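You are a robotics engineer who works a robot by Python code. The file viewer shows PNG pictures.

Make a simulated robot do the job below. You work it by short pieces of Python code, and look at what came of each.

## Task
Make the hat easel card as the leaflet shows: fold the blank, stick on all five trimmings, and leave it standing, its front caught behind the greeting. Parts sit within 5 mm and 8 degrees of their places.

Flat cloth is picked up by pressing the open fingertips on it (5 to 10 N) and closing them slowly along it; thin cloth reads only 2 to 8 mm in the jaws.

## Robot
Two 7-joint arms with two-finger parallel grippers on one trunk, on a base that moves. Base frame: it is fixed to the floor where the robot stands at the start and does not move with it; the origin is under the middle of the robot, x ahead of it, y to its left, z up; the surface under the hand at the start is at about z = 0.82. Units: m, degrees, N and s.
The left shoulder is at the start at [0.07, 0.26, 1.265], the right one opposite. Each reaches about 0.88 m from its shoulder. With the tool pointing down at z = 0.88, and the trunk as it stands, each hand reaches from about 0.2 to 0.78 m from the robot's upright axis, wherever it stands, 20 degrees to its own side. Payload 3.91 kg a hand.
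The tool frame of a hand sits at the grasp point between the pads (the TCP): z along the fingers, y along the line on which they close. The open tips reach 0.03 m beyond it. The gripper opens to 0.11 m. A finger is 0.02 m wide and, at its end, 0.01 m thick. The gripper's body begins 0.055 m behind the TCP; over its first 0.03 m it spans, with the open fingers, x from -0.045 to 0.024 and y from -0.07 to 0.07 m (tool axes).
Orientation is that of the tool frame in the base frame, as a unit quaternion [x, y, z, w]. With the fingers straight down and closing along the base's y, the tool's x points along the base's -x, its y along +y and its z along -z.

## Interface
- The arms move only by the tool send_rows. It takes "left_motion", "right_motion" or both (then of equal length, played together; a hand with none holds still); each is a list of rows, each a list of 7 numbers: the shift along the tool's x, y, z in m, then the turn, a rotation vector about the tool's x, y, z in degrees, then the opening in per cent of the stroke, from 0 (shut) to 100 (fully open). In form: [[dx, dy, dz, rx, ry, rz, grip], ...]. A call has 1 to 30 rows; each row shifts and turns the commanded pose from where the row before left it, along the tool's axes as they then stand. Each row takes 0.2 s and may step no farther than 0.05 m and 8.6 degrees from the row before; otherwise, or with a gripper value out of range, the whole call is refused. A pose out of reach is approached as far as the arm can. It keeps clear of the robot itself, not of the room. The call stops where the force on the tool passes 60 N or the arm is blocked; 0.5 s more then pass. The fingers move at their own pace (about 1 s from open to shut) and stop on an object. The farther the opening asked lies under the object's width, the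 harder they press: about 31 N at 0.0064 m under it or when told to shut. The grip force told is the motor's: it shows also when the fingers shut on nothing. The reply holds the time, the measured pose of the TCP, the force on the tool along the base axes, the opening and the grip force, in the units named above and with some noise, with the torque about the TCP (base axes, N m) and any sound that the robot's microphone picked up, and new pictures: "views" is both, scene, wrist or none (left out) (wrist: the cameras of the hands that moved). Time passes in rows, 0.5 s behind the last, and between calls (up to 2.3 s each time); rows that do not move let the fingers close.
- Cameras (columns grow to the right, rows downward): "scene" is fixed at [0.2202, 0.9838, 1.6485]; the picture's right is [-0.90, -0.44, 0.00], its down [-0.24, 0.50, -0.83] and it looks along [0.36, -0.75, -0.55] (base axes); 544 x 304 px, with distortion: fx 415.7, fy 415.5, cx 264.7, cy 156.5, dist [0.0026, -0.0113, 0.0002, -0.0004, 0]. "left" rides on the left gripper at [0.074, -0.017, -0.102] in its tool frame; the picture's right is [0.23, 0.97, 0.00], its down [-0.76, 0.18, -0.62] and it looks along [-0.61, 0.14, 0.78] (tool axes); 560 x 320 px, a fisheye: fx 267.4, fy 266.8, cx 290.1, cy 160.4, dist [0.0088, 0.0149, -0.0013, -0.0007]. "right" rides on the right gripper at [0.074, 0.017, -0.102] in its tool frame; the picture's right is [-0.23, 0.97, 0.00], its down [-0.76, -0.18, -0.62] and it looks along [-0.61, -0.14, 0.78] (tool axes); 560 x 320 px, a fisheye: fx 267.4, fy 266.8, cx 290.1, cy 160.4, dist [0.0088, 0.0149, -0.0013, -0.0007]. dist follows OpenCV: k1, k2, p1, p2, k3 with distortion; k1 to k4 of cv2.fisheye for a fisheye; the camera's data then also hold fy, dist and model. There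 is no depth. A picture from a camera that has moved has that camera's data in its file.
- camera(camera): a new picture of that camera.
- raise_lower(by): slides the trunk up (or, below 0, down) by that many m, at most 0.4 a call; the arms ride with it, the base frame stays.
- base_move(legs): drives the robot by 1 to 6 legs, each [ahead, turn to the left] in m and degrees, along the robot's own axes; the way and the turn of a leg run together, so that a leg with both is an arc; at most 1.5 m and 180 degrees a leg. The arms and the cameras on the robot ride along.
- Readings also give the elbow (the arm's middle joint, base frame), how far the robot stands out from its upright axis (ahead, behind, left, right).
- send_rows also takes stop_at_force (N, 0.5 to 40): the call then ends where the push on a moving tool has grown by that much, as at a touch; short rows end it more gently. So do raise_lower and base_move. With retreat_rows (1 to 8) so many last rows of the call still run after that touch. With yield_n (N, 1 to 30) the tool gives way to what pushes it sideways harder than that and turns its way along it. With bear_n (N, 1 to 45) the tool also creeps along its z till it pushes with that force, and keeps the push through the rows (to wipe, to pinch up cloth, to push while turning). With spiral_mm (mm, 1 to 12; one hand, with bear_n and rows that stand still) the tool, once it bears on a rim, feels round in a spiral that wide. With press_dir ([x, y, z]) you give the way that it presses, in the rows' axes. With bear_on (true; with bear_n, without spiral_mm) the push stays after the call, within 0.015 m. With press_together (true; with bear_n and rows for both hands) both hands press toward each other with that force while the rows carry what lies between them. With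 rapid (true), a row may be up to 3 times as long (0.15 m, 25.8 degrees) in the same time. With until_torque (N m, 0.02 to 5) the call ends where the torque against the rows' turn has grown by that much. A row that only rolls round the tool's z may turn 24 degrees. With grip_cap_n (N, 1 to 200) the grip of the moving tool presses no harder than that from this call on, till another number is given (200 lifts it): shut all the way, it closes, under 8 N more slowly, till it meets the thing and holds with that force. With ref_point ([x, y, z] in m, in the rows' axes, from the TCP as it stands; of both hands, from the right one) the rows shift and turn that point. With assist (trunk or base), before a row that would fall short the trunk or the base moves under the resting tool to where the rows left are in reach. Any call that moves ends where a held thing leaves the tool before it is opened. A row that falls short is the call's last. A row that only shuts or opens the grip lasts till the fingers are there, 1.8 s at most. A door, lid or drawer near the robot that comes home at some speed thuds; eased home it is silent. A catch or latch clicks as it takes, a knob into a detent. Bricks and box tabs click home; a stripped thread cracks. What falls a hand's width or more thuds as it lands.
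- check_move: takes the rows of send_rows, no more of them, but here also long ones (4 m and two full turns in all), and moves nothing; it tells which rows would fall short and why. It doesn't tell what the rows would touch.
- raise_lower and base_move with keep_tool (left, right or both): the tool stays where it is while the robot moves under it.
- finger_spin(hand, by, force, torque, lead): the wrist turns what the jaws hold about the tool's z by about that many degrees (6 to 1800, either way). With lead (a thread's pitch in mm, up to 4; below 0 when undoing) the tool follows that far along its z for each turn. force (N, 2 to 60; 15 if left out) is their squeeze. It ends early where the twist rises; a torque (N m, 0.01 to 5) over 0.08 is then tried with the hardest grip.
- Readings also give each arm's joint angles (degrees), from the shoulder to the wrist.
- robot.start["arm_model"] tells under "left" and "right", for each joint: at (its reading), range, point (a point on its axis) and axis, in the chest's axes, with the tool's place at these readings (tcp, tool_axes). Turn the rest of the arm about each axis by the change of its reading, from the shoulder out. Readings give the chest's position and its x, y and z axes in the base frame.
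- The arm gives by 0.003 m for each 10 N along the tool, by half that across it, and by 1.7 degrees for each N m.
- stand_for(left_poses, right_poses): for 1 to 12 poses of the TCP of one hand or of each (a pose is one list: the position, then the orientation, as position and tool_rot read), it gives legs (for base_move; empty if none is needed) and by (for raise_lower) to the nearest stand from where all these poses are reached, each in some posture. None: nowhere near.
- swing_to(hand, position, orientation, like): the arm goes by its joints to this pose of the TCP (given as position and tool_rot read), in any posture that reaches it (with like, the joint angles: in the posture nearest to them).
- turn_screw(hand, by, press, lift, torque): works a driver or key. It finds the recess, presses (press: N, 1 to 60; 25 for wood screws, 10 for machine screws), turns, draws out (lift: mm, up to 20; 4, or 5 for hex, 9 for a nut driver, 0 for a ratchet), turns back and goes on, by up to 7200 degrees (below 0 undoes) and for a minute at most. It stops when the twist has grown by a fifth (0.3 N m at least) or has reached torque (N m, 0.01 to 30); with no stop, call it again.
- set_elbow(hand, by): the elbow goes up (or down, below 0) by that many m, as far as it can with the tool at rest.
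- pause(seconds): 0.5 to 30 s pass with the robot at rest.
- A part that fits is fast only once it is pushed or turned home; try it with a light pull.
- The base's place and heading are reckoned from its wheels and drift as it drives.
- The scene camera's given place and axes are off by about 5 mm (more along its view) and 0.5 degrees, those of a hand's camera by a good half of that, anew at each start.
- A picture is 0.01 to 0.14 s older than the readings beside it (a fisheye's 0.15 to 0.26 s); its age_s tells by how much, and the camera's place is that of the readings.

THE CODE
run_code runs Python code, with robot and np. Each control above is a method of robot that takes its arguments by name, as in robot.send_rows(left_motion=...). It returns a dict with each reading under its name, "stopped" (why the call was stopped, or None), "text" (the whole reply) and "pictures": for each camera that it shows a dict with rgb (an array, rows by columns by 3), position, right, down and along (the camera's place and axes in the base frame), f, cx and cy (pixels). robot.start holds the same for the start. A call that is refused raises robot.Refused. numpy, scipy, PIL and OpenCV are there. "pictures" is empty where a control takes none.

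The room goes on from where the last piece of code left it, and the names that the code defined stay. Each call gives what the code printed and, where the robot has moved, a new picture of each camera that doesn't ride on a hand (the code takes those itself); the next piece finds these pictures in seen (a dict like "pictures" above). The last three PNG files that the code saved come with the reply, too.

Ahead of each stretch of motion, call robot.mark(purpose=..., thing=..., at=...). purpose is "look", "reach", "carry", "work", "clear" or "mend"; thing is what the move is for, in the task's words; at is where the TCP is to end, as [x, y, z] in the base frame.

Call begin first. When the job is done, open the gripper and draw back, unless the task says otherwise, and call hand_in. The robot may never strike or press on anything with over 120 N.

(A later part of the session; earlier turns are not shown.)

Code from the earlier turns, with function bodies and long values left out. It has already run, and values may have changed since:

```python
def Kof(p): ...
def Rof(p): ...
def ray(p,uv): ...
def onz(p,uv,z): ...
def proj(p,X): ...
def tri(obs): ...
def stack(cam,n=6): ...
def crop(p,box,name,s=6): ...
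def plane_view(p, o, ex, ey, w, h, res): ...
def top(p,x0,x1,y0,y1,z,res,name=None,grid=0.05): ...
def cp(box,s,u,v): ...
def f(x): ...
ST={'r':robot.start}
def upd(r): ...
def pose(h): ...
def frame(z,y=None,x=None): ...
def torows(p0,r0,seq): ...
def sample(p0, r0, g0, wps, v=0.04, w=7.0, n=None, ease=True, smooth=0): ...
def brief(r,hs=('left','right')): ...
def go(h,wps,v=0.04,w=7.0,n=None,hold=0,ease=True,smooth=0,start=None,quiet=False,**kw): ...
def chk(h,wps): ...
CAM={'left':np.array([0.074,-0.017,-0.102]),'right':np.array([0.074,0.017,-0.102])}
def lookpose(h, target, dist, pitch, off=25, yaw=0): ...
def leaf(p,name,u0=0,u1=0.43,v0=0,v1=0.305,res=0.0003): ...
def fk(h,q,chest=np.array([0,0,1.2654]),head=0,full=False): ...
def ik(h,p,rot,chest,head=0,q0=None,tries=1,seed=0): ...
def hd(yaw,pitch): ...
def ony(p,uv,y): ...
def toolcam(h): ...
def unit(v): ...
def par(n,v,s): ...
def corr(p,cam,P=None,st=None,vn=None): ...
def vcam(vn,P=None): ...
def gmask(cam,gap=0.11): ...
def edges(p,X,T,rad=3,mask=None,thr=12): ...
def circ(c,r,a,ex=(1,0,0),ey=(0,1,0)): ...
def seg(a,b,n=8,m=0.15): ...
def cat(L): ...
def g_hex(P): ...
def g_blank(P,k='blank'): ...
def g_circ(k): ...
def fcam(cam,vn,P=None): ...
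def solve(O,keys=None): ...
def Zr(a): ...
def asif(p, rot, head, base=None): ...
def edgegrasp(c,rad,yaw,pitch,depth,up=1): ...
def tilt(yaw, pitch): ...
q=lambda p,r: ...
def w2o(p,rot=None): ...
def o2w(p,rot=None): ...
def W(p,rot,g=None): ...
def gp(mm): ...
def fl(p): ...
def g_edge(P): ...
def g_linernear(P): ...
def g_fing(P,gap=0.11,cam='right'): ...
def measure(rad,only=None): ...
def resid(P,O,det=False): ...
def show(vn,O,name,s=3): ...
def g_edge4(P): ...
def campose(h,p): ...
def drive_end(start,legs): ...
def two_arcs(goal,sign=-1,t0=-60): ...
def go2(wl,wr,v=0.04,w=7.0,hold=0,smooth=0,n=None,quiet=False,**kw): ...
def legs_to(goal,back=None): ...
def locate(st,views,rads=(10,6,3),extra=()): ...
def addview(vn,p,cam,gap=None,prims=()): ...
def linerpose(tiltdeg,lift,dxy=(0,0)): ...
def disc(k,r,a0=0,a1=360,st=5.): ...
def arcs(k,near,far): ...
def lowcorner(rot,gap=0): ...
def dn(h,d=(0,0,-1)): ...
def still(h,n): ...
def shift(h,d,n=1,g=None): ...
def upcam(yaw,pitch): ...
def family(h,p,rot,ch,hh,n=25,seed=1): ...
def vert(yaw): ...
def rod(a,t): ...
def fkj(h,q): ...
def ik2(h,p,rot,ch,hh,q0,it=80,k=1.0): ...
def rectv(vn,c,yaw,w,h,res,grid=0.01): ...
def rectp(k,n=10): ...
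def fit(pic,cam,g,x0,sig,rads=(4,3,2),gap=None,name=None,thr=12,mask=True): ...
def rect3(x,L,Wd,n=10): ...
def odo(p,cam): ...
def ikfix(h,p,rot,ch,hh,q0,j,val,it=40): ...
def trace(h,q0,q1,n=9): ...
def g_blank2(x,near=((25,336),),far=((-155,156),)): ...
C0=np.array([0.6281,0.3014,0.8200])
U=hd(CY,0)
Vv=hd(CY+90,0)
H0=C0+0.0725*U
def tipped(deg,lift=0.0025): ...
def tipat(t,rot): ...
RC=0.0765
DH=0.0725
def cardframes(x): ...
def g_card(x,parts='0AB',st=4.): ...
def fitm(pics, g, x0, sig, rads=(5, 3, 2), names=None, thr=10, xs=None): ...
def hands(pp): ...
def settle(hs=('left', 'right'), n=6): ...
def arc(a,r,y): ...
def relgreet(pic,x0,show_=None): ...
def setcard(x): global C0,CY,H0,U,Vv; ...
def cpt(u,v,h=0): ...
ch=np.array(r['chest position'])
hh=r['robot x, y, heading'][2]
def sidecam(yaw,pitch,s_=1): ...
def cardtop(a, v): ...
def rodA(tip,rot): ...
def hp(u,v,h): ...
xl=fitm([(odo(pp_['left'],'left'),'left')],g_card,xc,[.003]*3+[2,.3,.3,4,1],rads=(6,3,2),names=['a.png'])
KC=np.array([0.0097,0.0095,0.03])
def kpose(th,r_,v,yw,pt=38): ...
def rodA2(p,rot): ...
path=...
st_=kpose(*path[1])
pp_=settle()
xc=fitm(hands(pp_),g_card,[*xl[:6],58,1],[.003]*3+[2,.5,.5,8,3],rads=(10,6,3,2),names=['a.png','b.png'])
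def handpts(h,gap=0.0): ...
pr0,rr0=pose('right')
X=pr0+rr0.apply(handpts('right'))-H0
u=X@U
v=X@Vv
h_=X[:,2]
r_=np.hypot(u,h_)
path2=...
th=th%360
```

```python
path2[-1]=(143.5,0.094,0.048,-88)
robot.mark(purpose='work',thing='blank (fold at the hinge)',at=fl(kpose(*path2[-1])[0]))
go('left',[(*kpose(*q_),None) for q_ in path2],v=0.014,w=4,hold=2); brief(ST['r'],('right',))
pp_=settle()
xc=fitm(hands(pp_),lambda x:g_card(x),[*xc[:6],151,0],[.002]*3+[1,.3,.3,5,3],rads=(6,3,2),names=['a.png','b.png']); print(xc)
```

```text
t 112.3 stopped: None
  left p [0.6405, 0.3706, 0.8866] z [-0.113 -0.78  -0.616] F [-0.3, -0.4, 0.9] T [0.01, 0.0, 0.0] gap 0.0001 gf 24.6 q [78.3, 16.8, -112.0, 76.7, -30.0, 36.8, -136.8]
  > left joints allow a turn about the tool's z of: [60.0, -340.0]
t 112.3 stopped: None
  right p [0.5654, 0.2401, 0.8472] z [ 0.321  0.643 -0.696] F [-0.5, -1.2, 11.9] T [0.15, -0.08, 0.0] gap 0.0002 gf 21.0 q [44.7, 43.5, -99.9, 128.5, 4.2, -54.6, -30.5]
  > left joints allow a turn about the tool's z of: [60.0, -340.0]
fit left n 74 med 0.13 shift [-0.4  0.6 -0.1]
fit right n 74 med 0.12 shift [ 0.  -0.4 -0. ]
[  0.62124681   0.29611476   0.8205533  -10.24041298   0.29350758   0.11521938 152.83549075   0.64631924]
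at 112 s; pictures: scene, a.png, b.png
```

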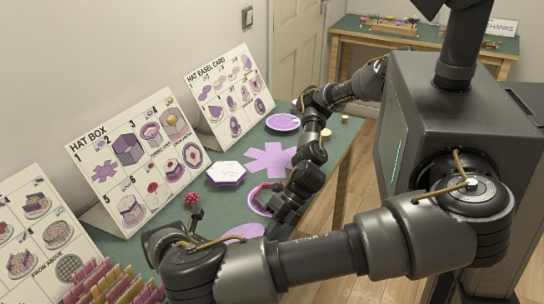

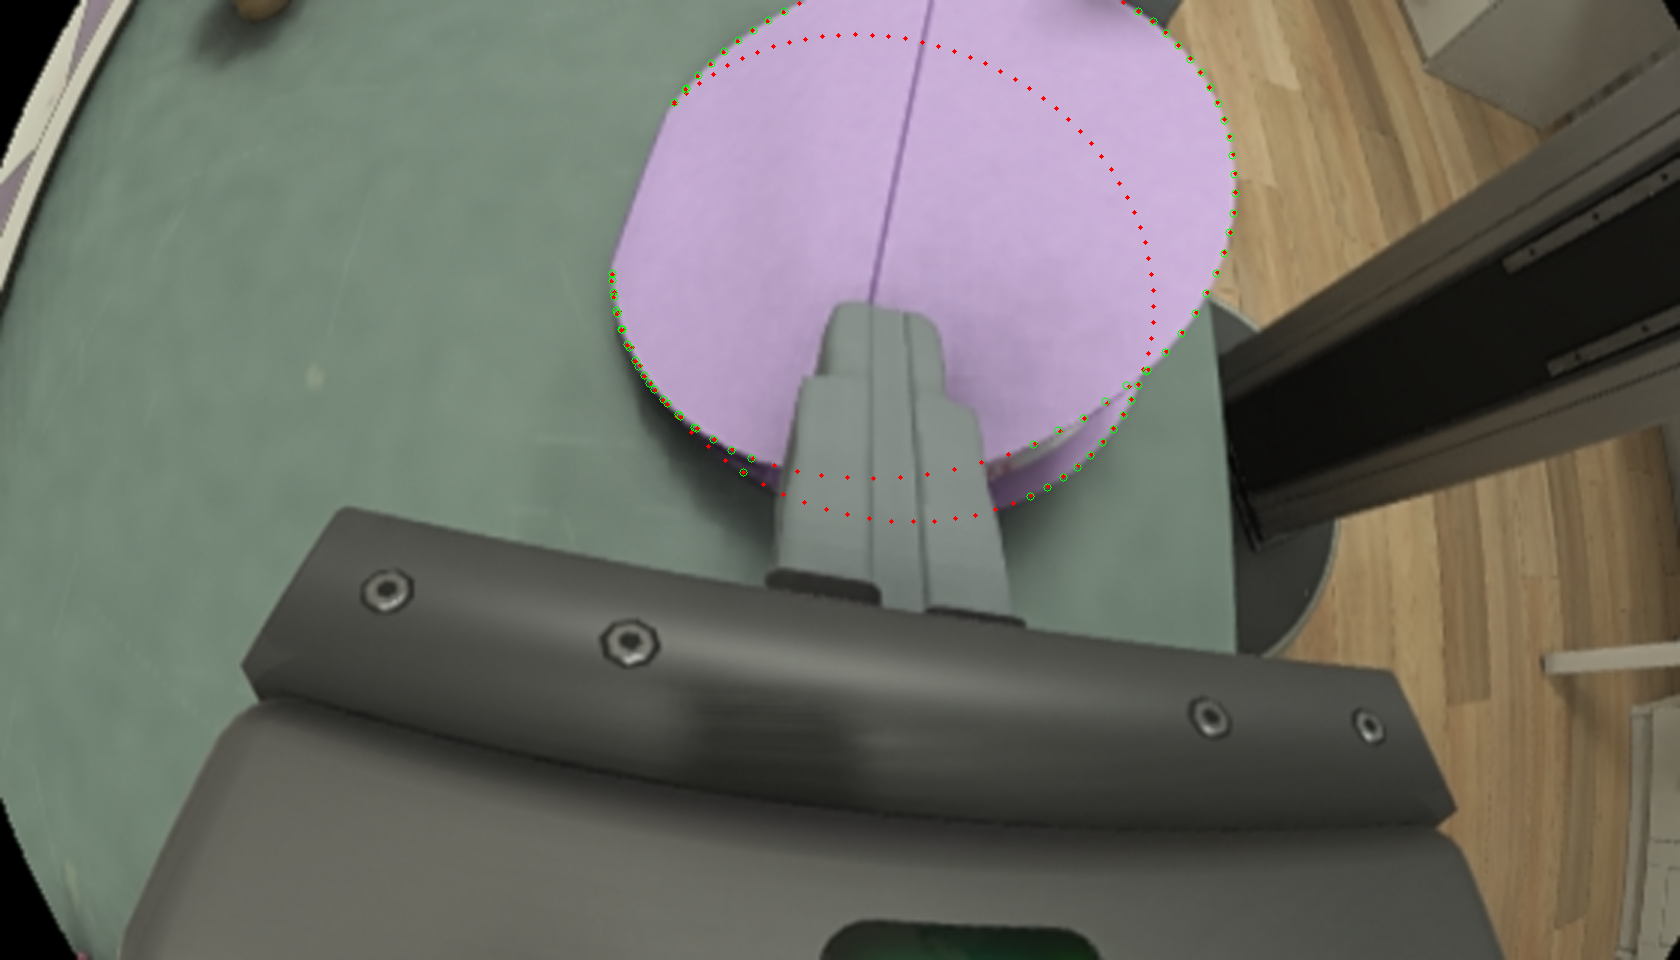

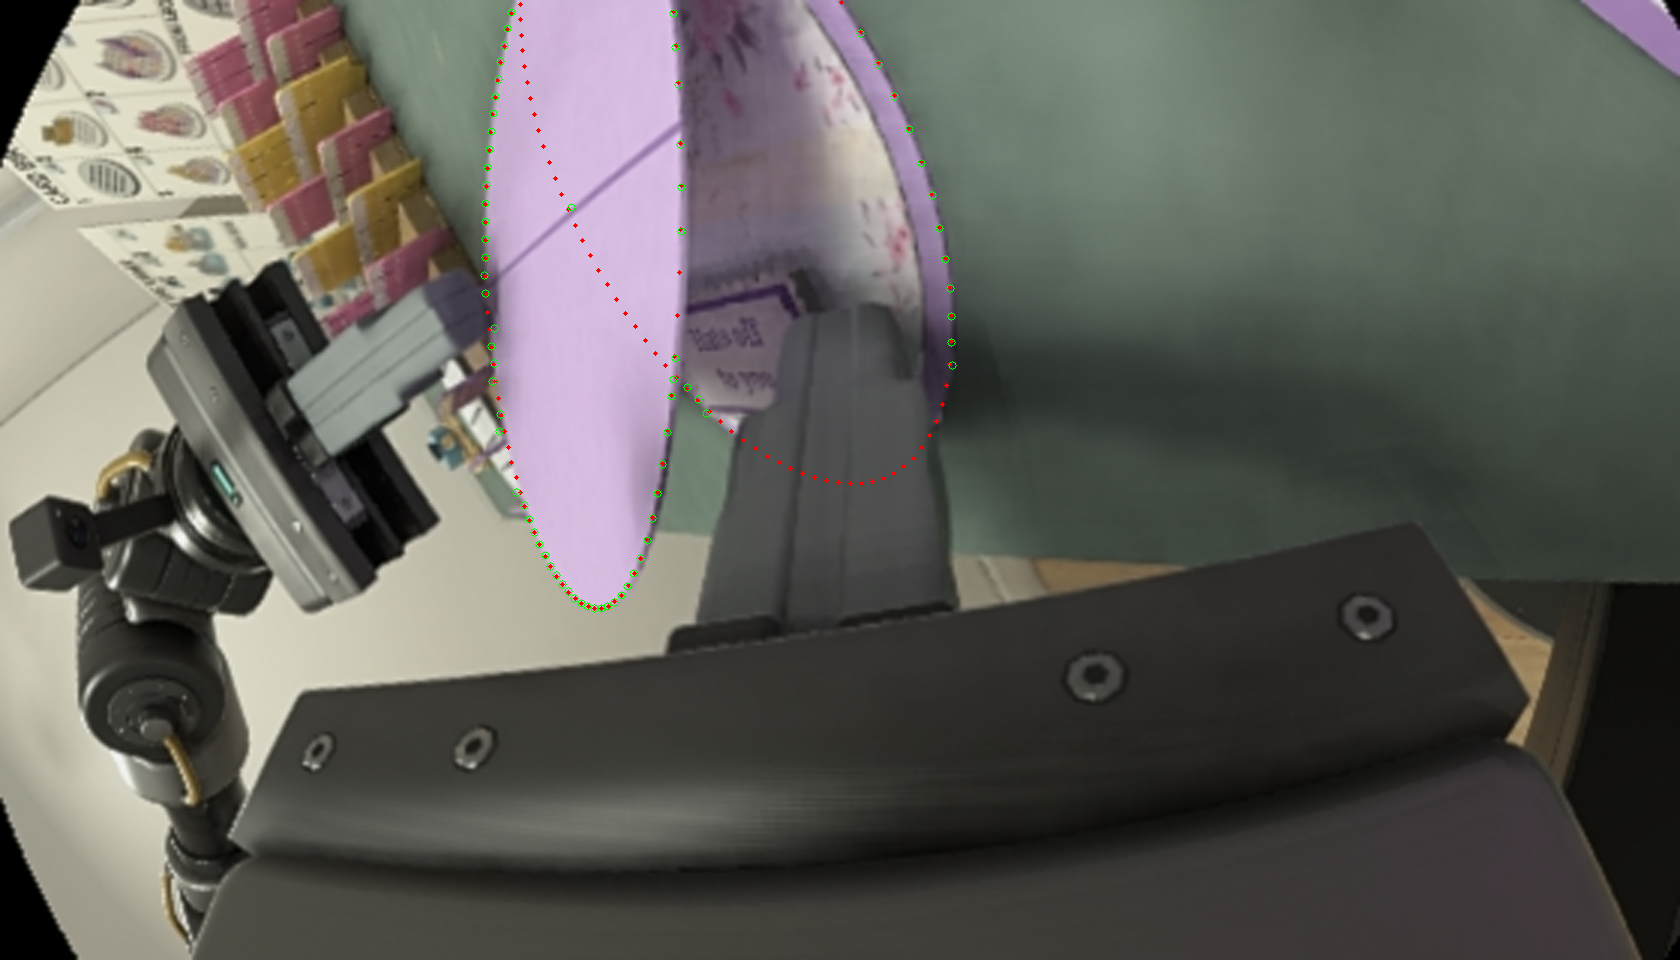

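```python
go('left',[(*kpose(130,0.095,0.052,-88),None),(*kpose(114,0.095,0.058,-88),None)],v=0.012,w=4,hold=3)
pp_=settle()
def scan(pp,x,idx,vals,g=g_card,pics=None):
    # coarse search over one angle by edge strength
    pics=pics or hands(pp); sc=[]
    ms=[gmask(c,ST['r'][c+'_finger_gap']) if c!='scene' else None for p,c in pics]
    for v_ in vals:
        y=np.array(x,float); y[idx]=v_; X,T=g(y); sc.append(sum(int(edges(p,X,T,1.5,m,14)[2].sum()) for (p,c),m in zip(pics,ms)))
    y=np.array(x,float); y[idx]=vals[int(np.argmax(sc))]; print('scan',y[idx],max(sc),int(np.median(sc))); return y
y=scan(pp_,xc,6,np.arange(100,154,1.))
xc=fitm(hands(pp_),g_card,y,[.002]*3+[1,.3,.3,5,3],rads=(4,3,2),names=['a.png','b.png']); print(xc)
```

```text
t 114.2 stopped: None
  left p [0.677, 0.3764, 0.9178] z [-0.11  -0.781 -0.615] F [-0.1, 0.4, 0.2] T [-0.03, 0.01, 0.01] gap 0.0001 gf 24.9 q [81.8, 13.7, -111.8, 69.8, -31.8, 43.2, -136.0]
  > left joints allow a turn about the tool's z of: [60.0, -340.0]
scan 120.0 148 84
fit left n 65 med 0.09 shift [-0.5 -0.1 -0.4]
fit right n 94 med 0.12 shift [ 0.5 -0.   0.4]
[  0.62142443   0.29654854   0.82079382  -9.75303255   0.2956575   -0.15231852 120.09409414   0.51366372]
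at 114 s; pictures: scene, a.png, b.png
```

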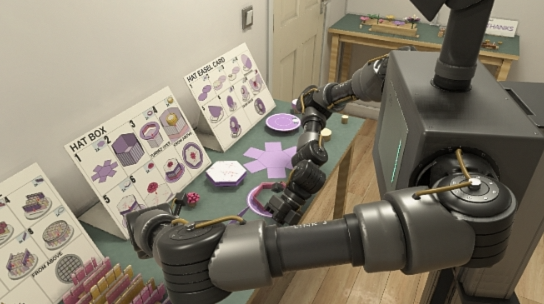

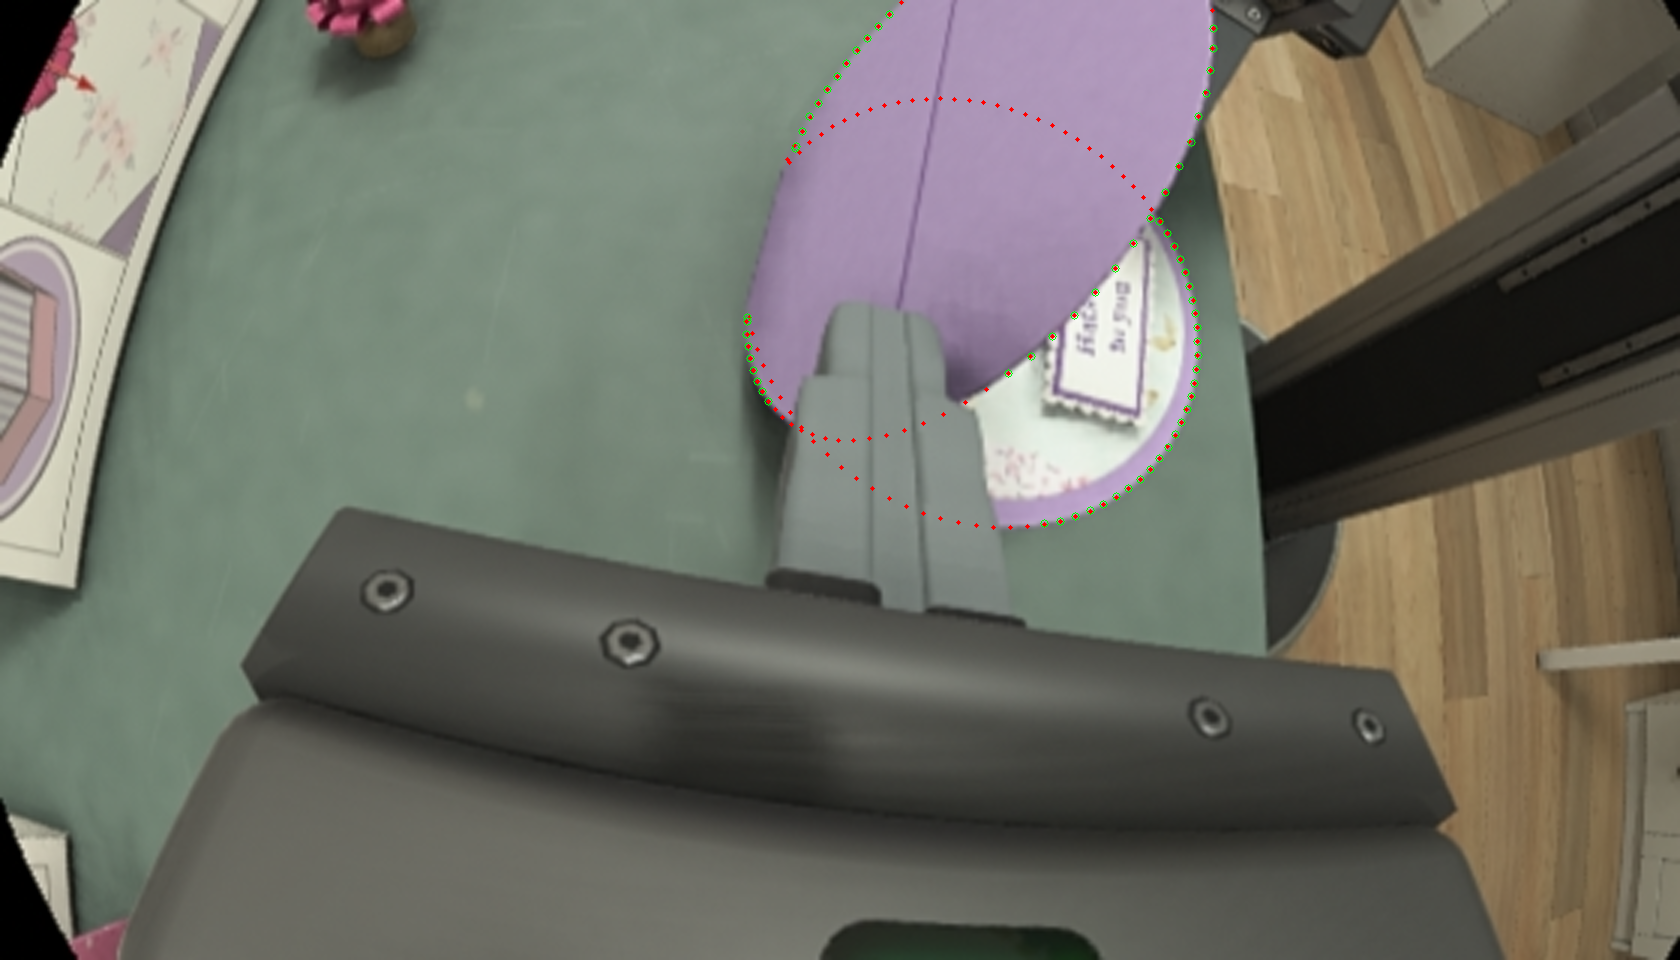

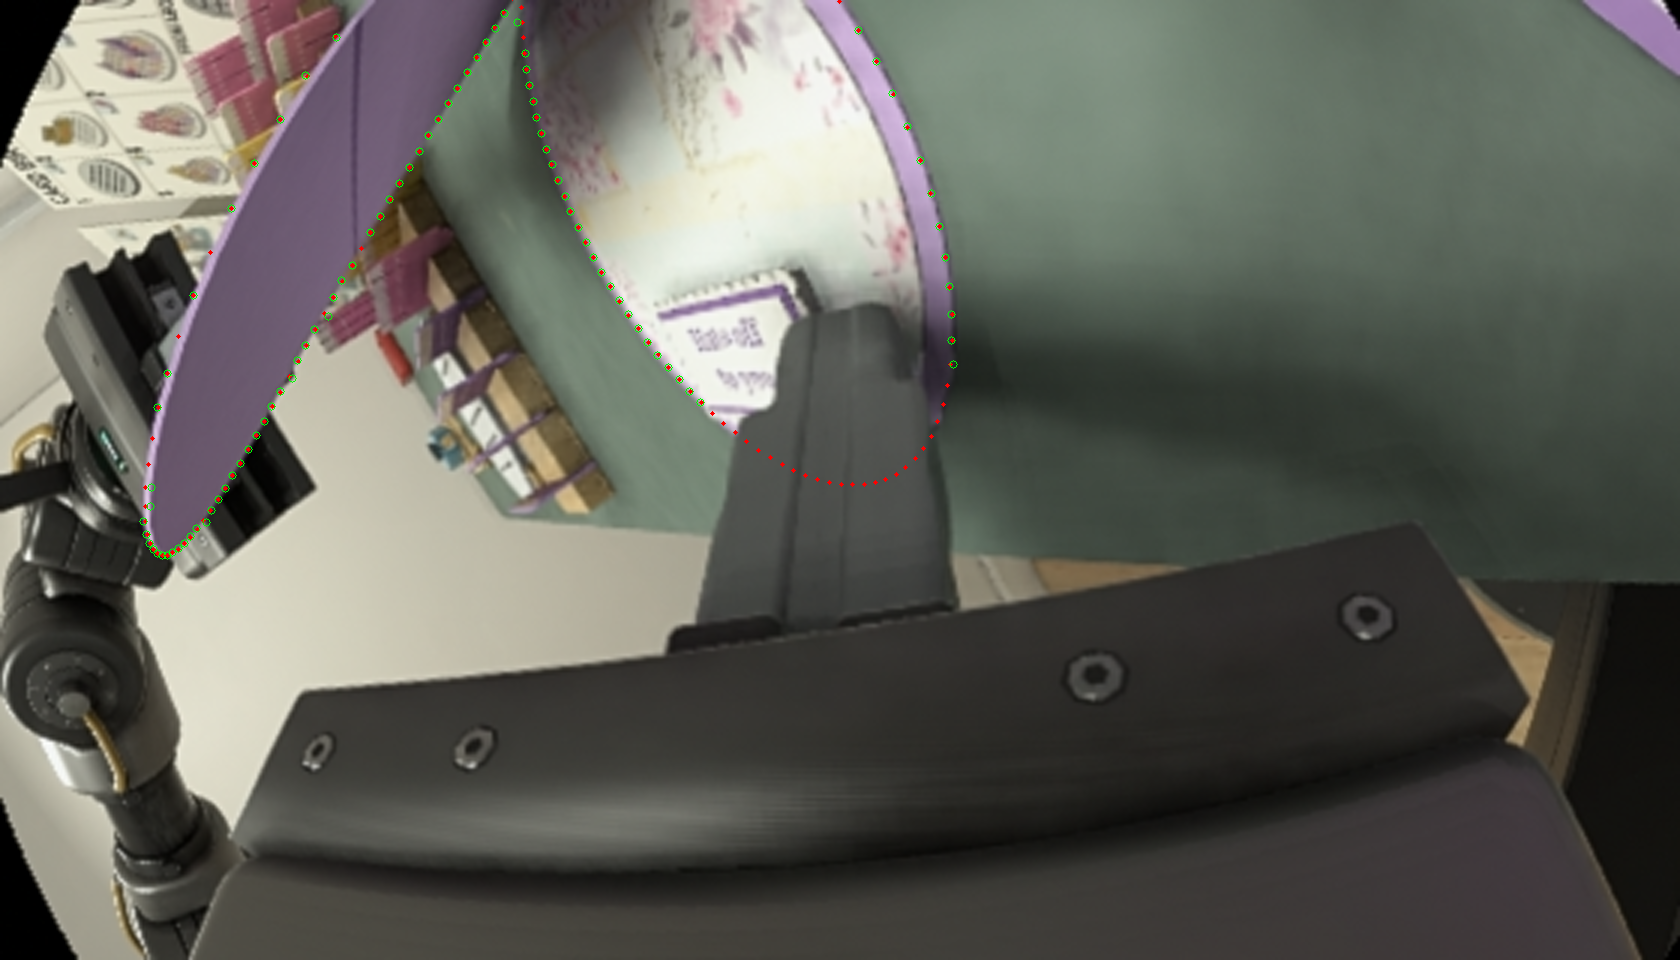

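```python
go('left',[(*kpose(98,0.093,0.06,-88),None),(*kpose(82,0.09,0.062,-88),None)],v=0.012,w=4,hold=3)
pp_=settle()
y=scan(pp_,xc,6,np.arange(78,125,1.))
xc=fitm(hands(pp_),g_card,y,[.002]*3+[1,.3,.3,5,3],rads=(4,3,2),names=['a.png','b.png']); print(xc, rodA2(*pose('left')))
```

```text
t 116.1 stopped: None
  left p [0.7272, 0.3689, 0.92] z [-0.103 -0.782 -0.614] F [-0.3, -0.4, -0.4] T [-0.02, 0.0, -0.03] gap 0.0001 gf 24.5 q [81.9, 4.6, -115.4, 51.8, -31.1, 53.8, -136.7]
  > left joints allow a turn about the tool's z of: [70.0, -350.0]
scan 112.0 136 68
fit left n 73 med 0.09 shift [ 0.5  0.8 -0.1]
fit right n 90 med 0.1 shift [-0.3 -0.7  0.2]
[  0.62046336   0.29611316   0.82055227  -9.69940089   0.12686937  -0.11026404 111.27967398   1.08653288] (83.2, 14.0, 74.1)
at 116 s; pictures: scene, a.png, b.png
```

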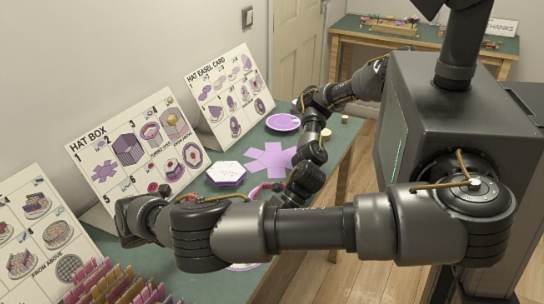

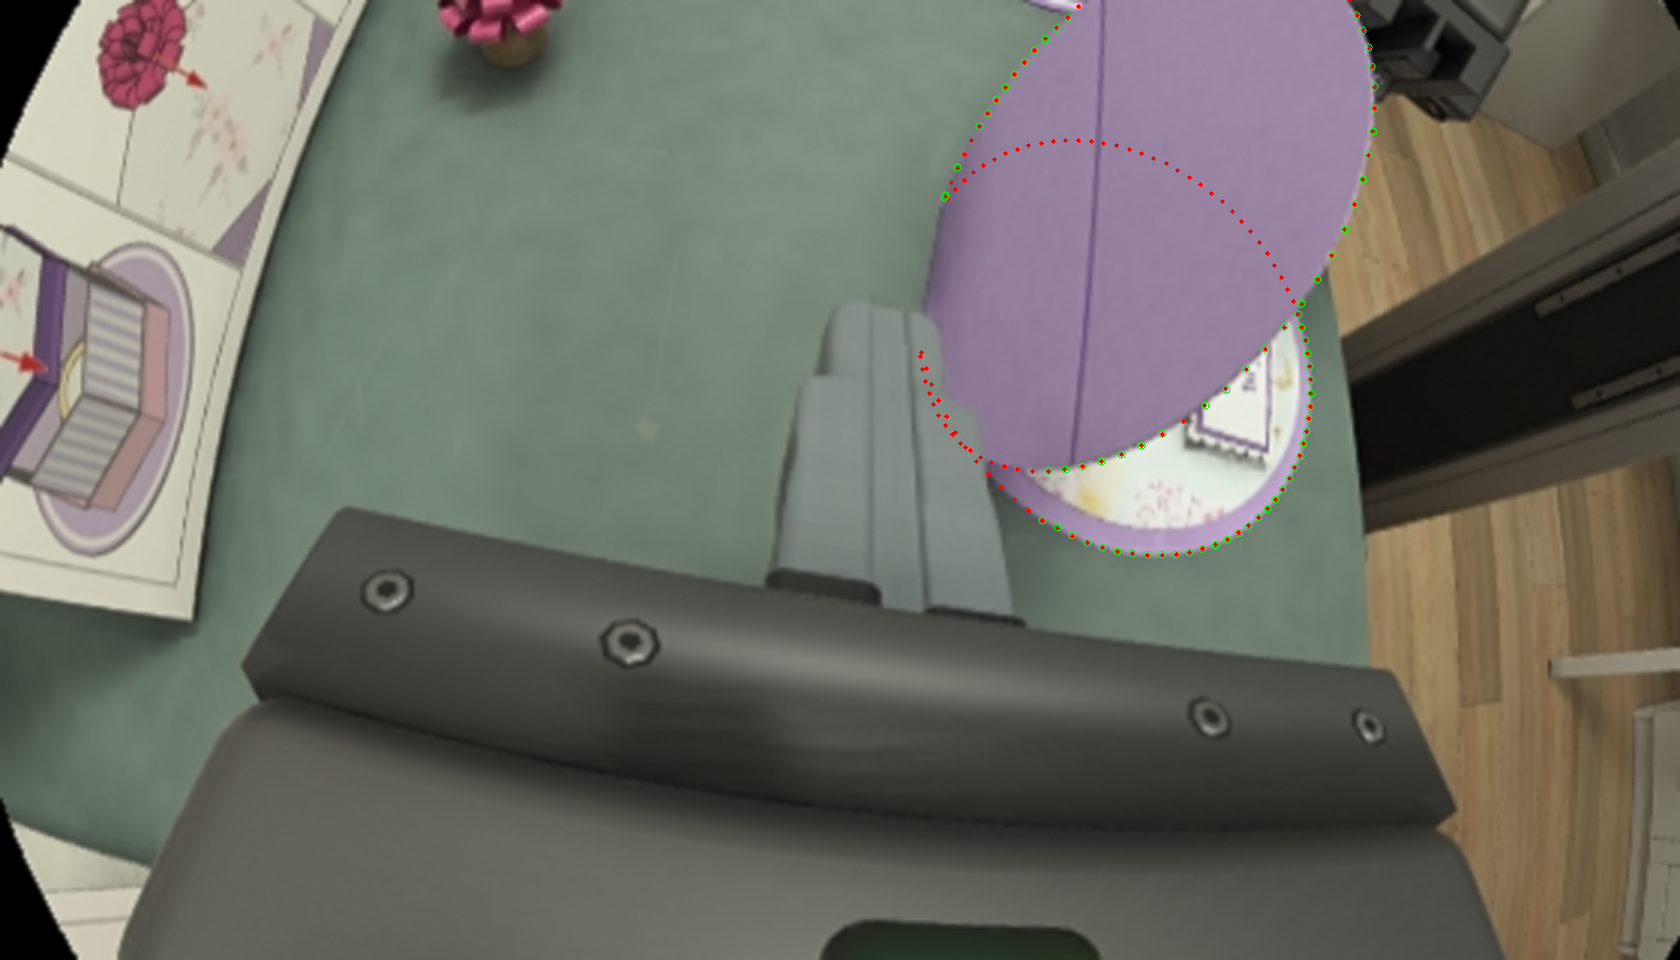

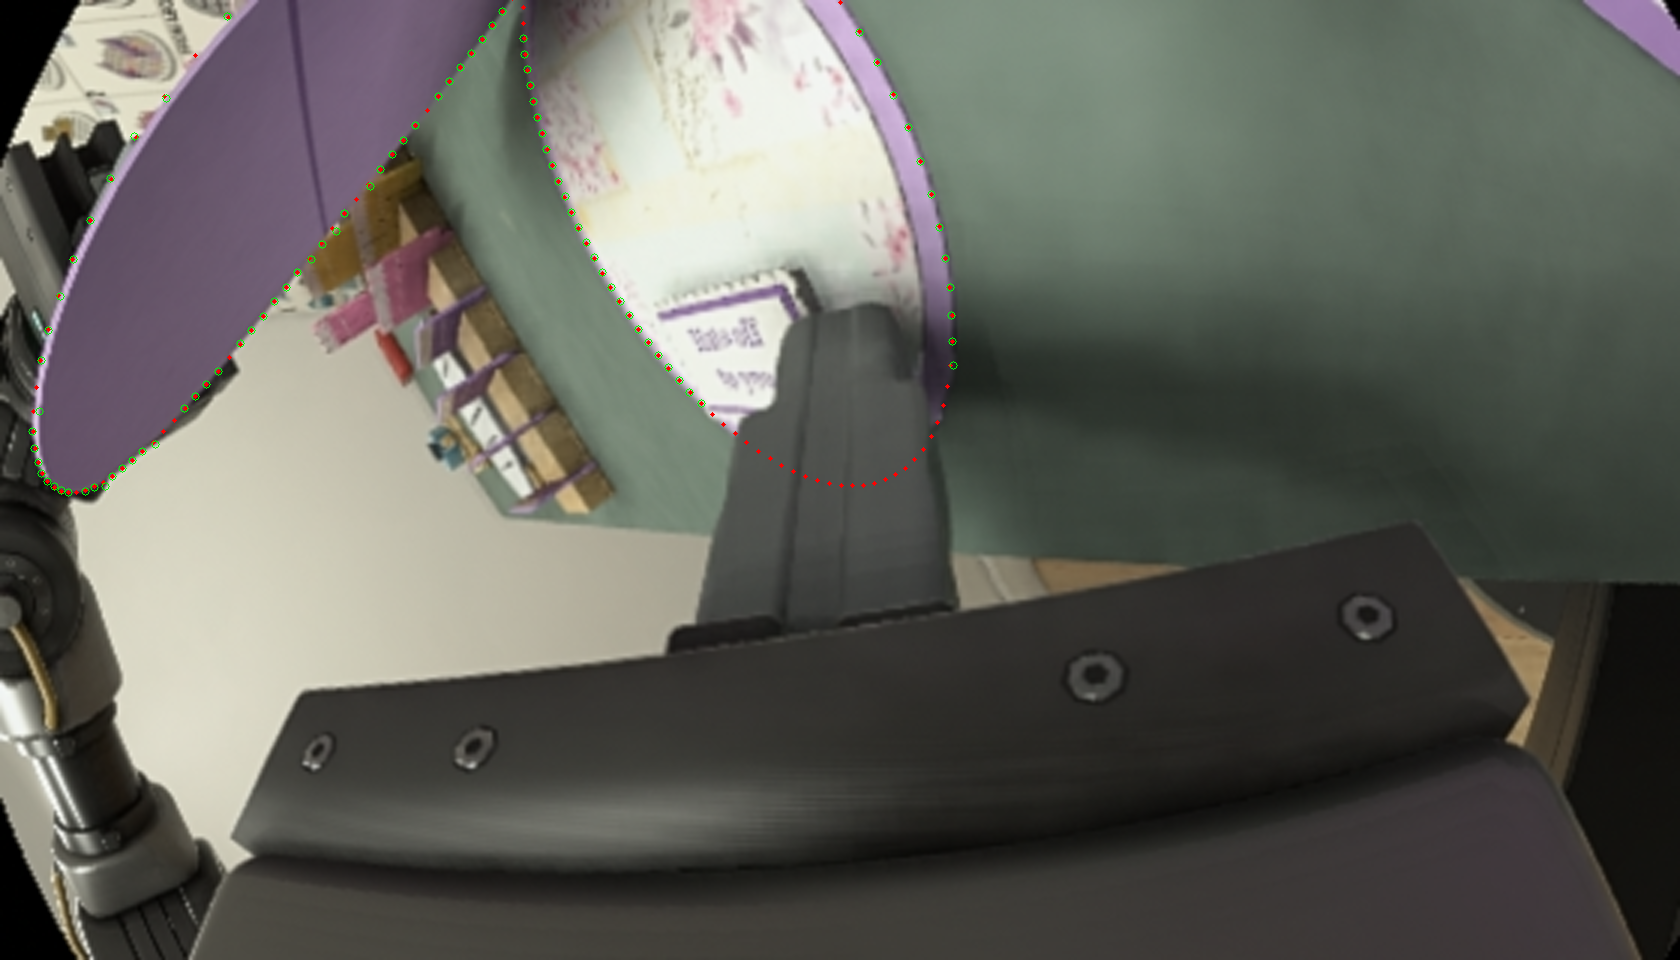

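```python
setcard(xc); C0[2]=H0[2]=0.8203
pa=[(100,0.090,0.05,-88),(120,0.090,0.040,-88),(138,0.090,0.036,-88)]
pb=[(150,0.090,0.036,-88),(158,0.090,0.036,-88),(163.5,0.090,0.036,-88)]
for q_ in pa+pb: print(q_,rodA2(*kpose(*q_)))
robot.mark(purpose='work',thing='blank (fold at the hinge)',at=fl(kpose(*pb[-1])[0]))
go('left',[(*kpose(*q_),None) for q_ in pa],v=0.016,w=4)
pr0,rr0=pose('right'); zb=-rr0.apply([0,0,1])
robot.mark(purpose='clear',thing='blank (base)',at=fl(pr0+zb*0.07-0.02*Vv))
go('right',[(pr0+zb*0.012+[0,0,0.001],None,None),(pr0+zb*0.07-0.02*Vv,None,None)],v=0.02)
robot.mark(purpose='work',thing='blank (fold at the hinge)',at=fl(kpose(*pb[-1])[0]))
go('left',[(*kpose(*q_),None) for q_ in pb],v=0.009,w=4,hold=2,start=kpose(*pa[-1]))
pp_=settle()
y=scan(pp_,xc,6,np.arange(160,180,1.))
xc=fitm(hands(pp_),g_card,y,[.003]*3+[2,.3,.3,5,3],rads=(4,3,2),names=['a.png','b.png']); print(xc, rodA2(*pose('left')))
```

```text
(100, 0.09, 0.05, -88) (102.3, 23.6, 73.3)
(120, 0.09, 0.04, -88) (125.9, 34.7, 62.7)
(138, 0.09, 0.036, -88) (146.3, 39.6, 44.9)
(150, 0.09, 0.036, -88) (159.2, 39.8, 29.7)
(158, 0.09, 0.036, -88) (167.6, 39.8, 18.4)
(163.5, 0.09, 0.036, -88) (173.2, 39.8, 10.3)
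t 117.9 stopped: None
  left p [0.6453, 0.3601, 0.89] z [-0.103 -0.783 -0.614] F [0.9, 0.3, 0.6] T [0.0, -0.01, 0.0] gap 0.0001 gf 23.6 q [78.6, 15.6, -111.5, 76.4, -29.7, 36.0, -135.2]
  > left joints allow a turn about the tool's z of: [60.0, -340.0]
t 119.5 stopped: None
  right p [0.5407, 0.1764, 0.8941] z [ 0.318  0.636 -0.703] F [1.1, 0.5, 0.1] T [0.01, 0.02, 0.02] gap 0.0002 gf 21.7 q [41.5, 55.1, -98.4, 142.0, 6.6, -56.9, -36.4]
  > right joints allow a turn about the tool's z of: [220.0, -140.0]
t 121.8 stopped: None
  left p [0.6255, 0.3632, 0.8577] z [-0.106 -0.78  -0.616] F [-0.7, -0.2, -0.3] T [-0.01, -0.06, -0.01] gap 0.0001 gf 24.4 q [75.3, 16.7, -112.9, 77.3, -28.0, 33.8, -137.5]
  > left joints allow a turn about the tool's z of: [60.0, -340.0]
scan 172.0 59 34
fit left n 71 med 0.1 shift [0.9 0.1 0.3]
fit right n 70 med 0.1 shift [-0.3 -0.1 -0.4]
[  0.61495694   0.29578242   0.82216711  -9.05871645   0.28468926  -0.17810843 173.29897424   1.36780316] (172.8, 38.5, 11.0)
at 122 s; pictures: scene, a.png, b.png
```

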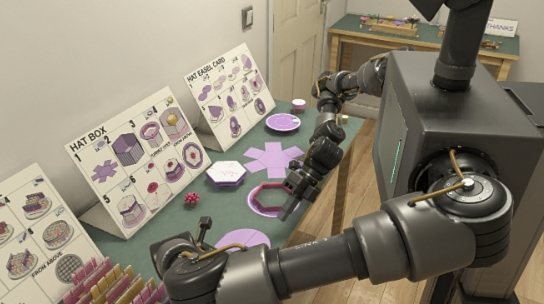

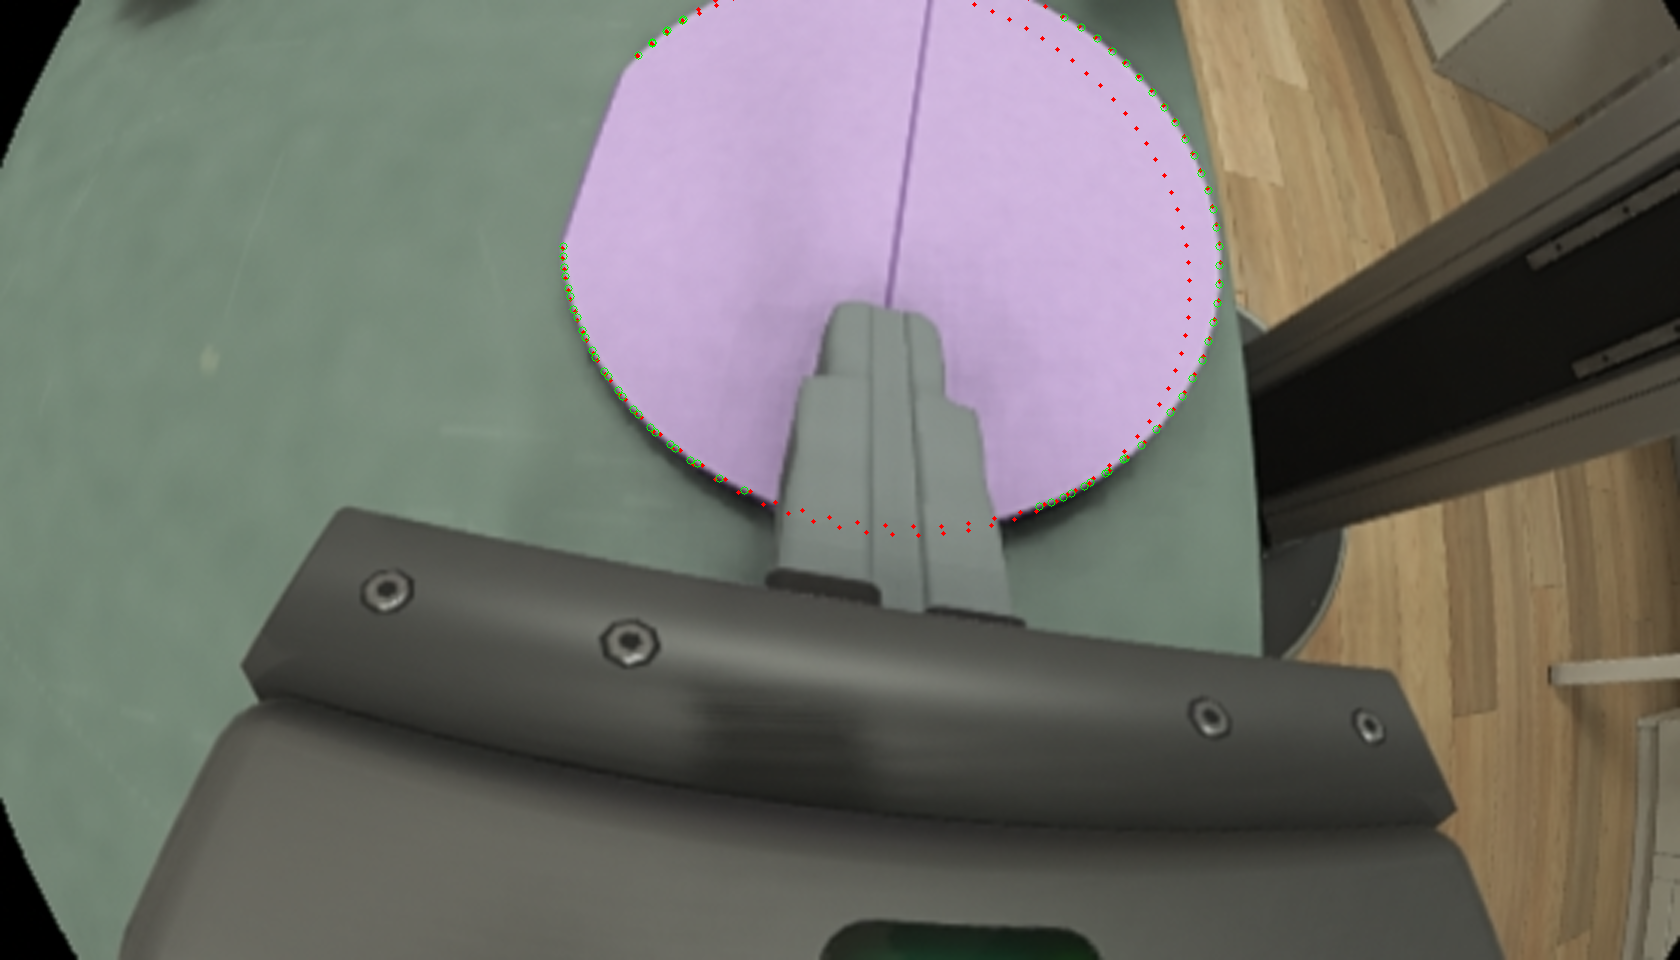

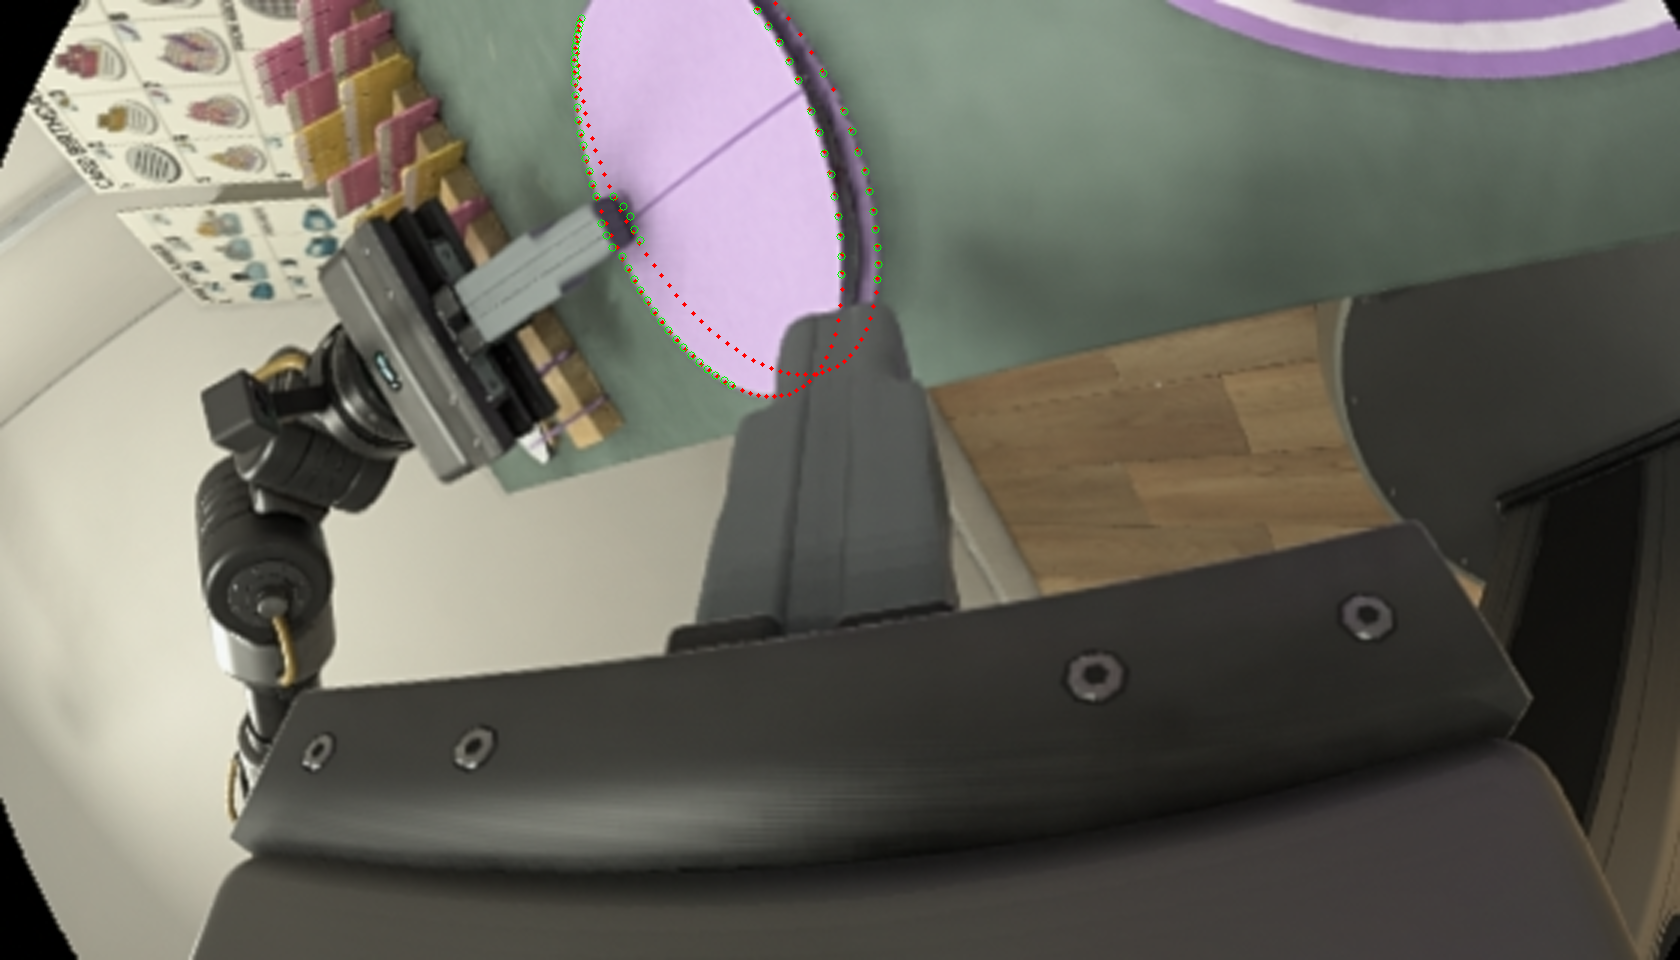

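```python
r=upd(robot.send_rows(left_motion=still('left',6),bear_n=3,press_dir=dn('left'))); brief(r,('left',))
pp_=settle(); y=scan(pp_,xc,6,np.arange(170,181,1.))
xc=fitm(hands(pp_),g_card,y,[.002]*3+[2,.3,.3,5,5],rads=(3,2)); print(xc)
setcard(xc); C0[2]=H0[2]=0.8203
X=pose('left')[0]+pose('left')[1].apply(KC)-H0; rr=np.hypot(X@U,X[2]); vv=X@Vv; print(np.degrees(np.arctan2(X[2],X@U)),rr,vv)
pc=[(a_,rr,vv,-88) for a_ in (158,148,138,128,118)]
robot.mark(purpose='clear',thing='blank (far circle)',at=fl(kpose(*pc[-1])[0]))
go('left',[(*kpose(*q_),None) for q_ in pc],v=0.011,w=4,hold=3)
pp_=settle(); y=scan(pp_,xc,6,np.arange(115,150,1.)); y[7]=0
xc=fitm(hands(pp_),g_card,y,[.004]*3+[2,.3,.3,5,5],rads=(6,4,3,2),names=['a.png','b.png']); print(xc, rodA2(*pose('left')))
```

```text
t 123.2 stopped: None
  left p [0.6257, 0.3637, 0.8533] z [-0.106 -0.782 -0.614] F [-0.2, 0.6, 3.4] T [-0.06, 0.01, 0.02] gap 0.0001 gf 24.0 q [74.9, 16.4, -113.1, 76.5, -27.8, 34.3, -137.8]
  > left joints allow a turn about the tool's z of: [60.0, -340.0]
scan 174.0 110 61
fit left n 72 med 0.12 shift [ 0.3 -0.2  0.9]
fit right n 68 med 0.11 shift [-0.3  0.  -0.8]
[  0.6149121    0.29649912   0.82156113  -8.65464614   0.37099546  -0.11269244 175.19825955  -2.3153025 ]
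164.39308123474913 0.0836930467723765 0.0387401367862816
t 125.5 stopped: None
  left p [0.6659, 0.3563, 0.9043] z [-0.095 -0.777 -0.622] F [0.3, 0.1, -0.3] T [-0.03, 0.0, -0.01] gap 0.0001 gf 23.9 q [80.1, 13.6, -111.0, 73.4, -30.6, 37.8, -134.2]
  > left joints allow a turn about the tool's z of: [60.0, -340.0]
scan 134.0 58 44
fit left n 32 med 0.46 shift [ 0.2 -0.7  0.3]
fit right n 51 med 0.36 shift [-0.2  0.7 -0.4]
[  0.61537607   0.29552574   0.82384045  -9.54377447   0.31071019   0.06741989 134.93491807   0.76225753] (124.8, 38.3, 57.6)
at 126 s; pictures: scene, a.png, b.png
```

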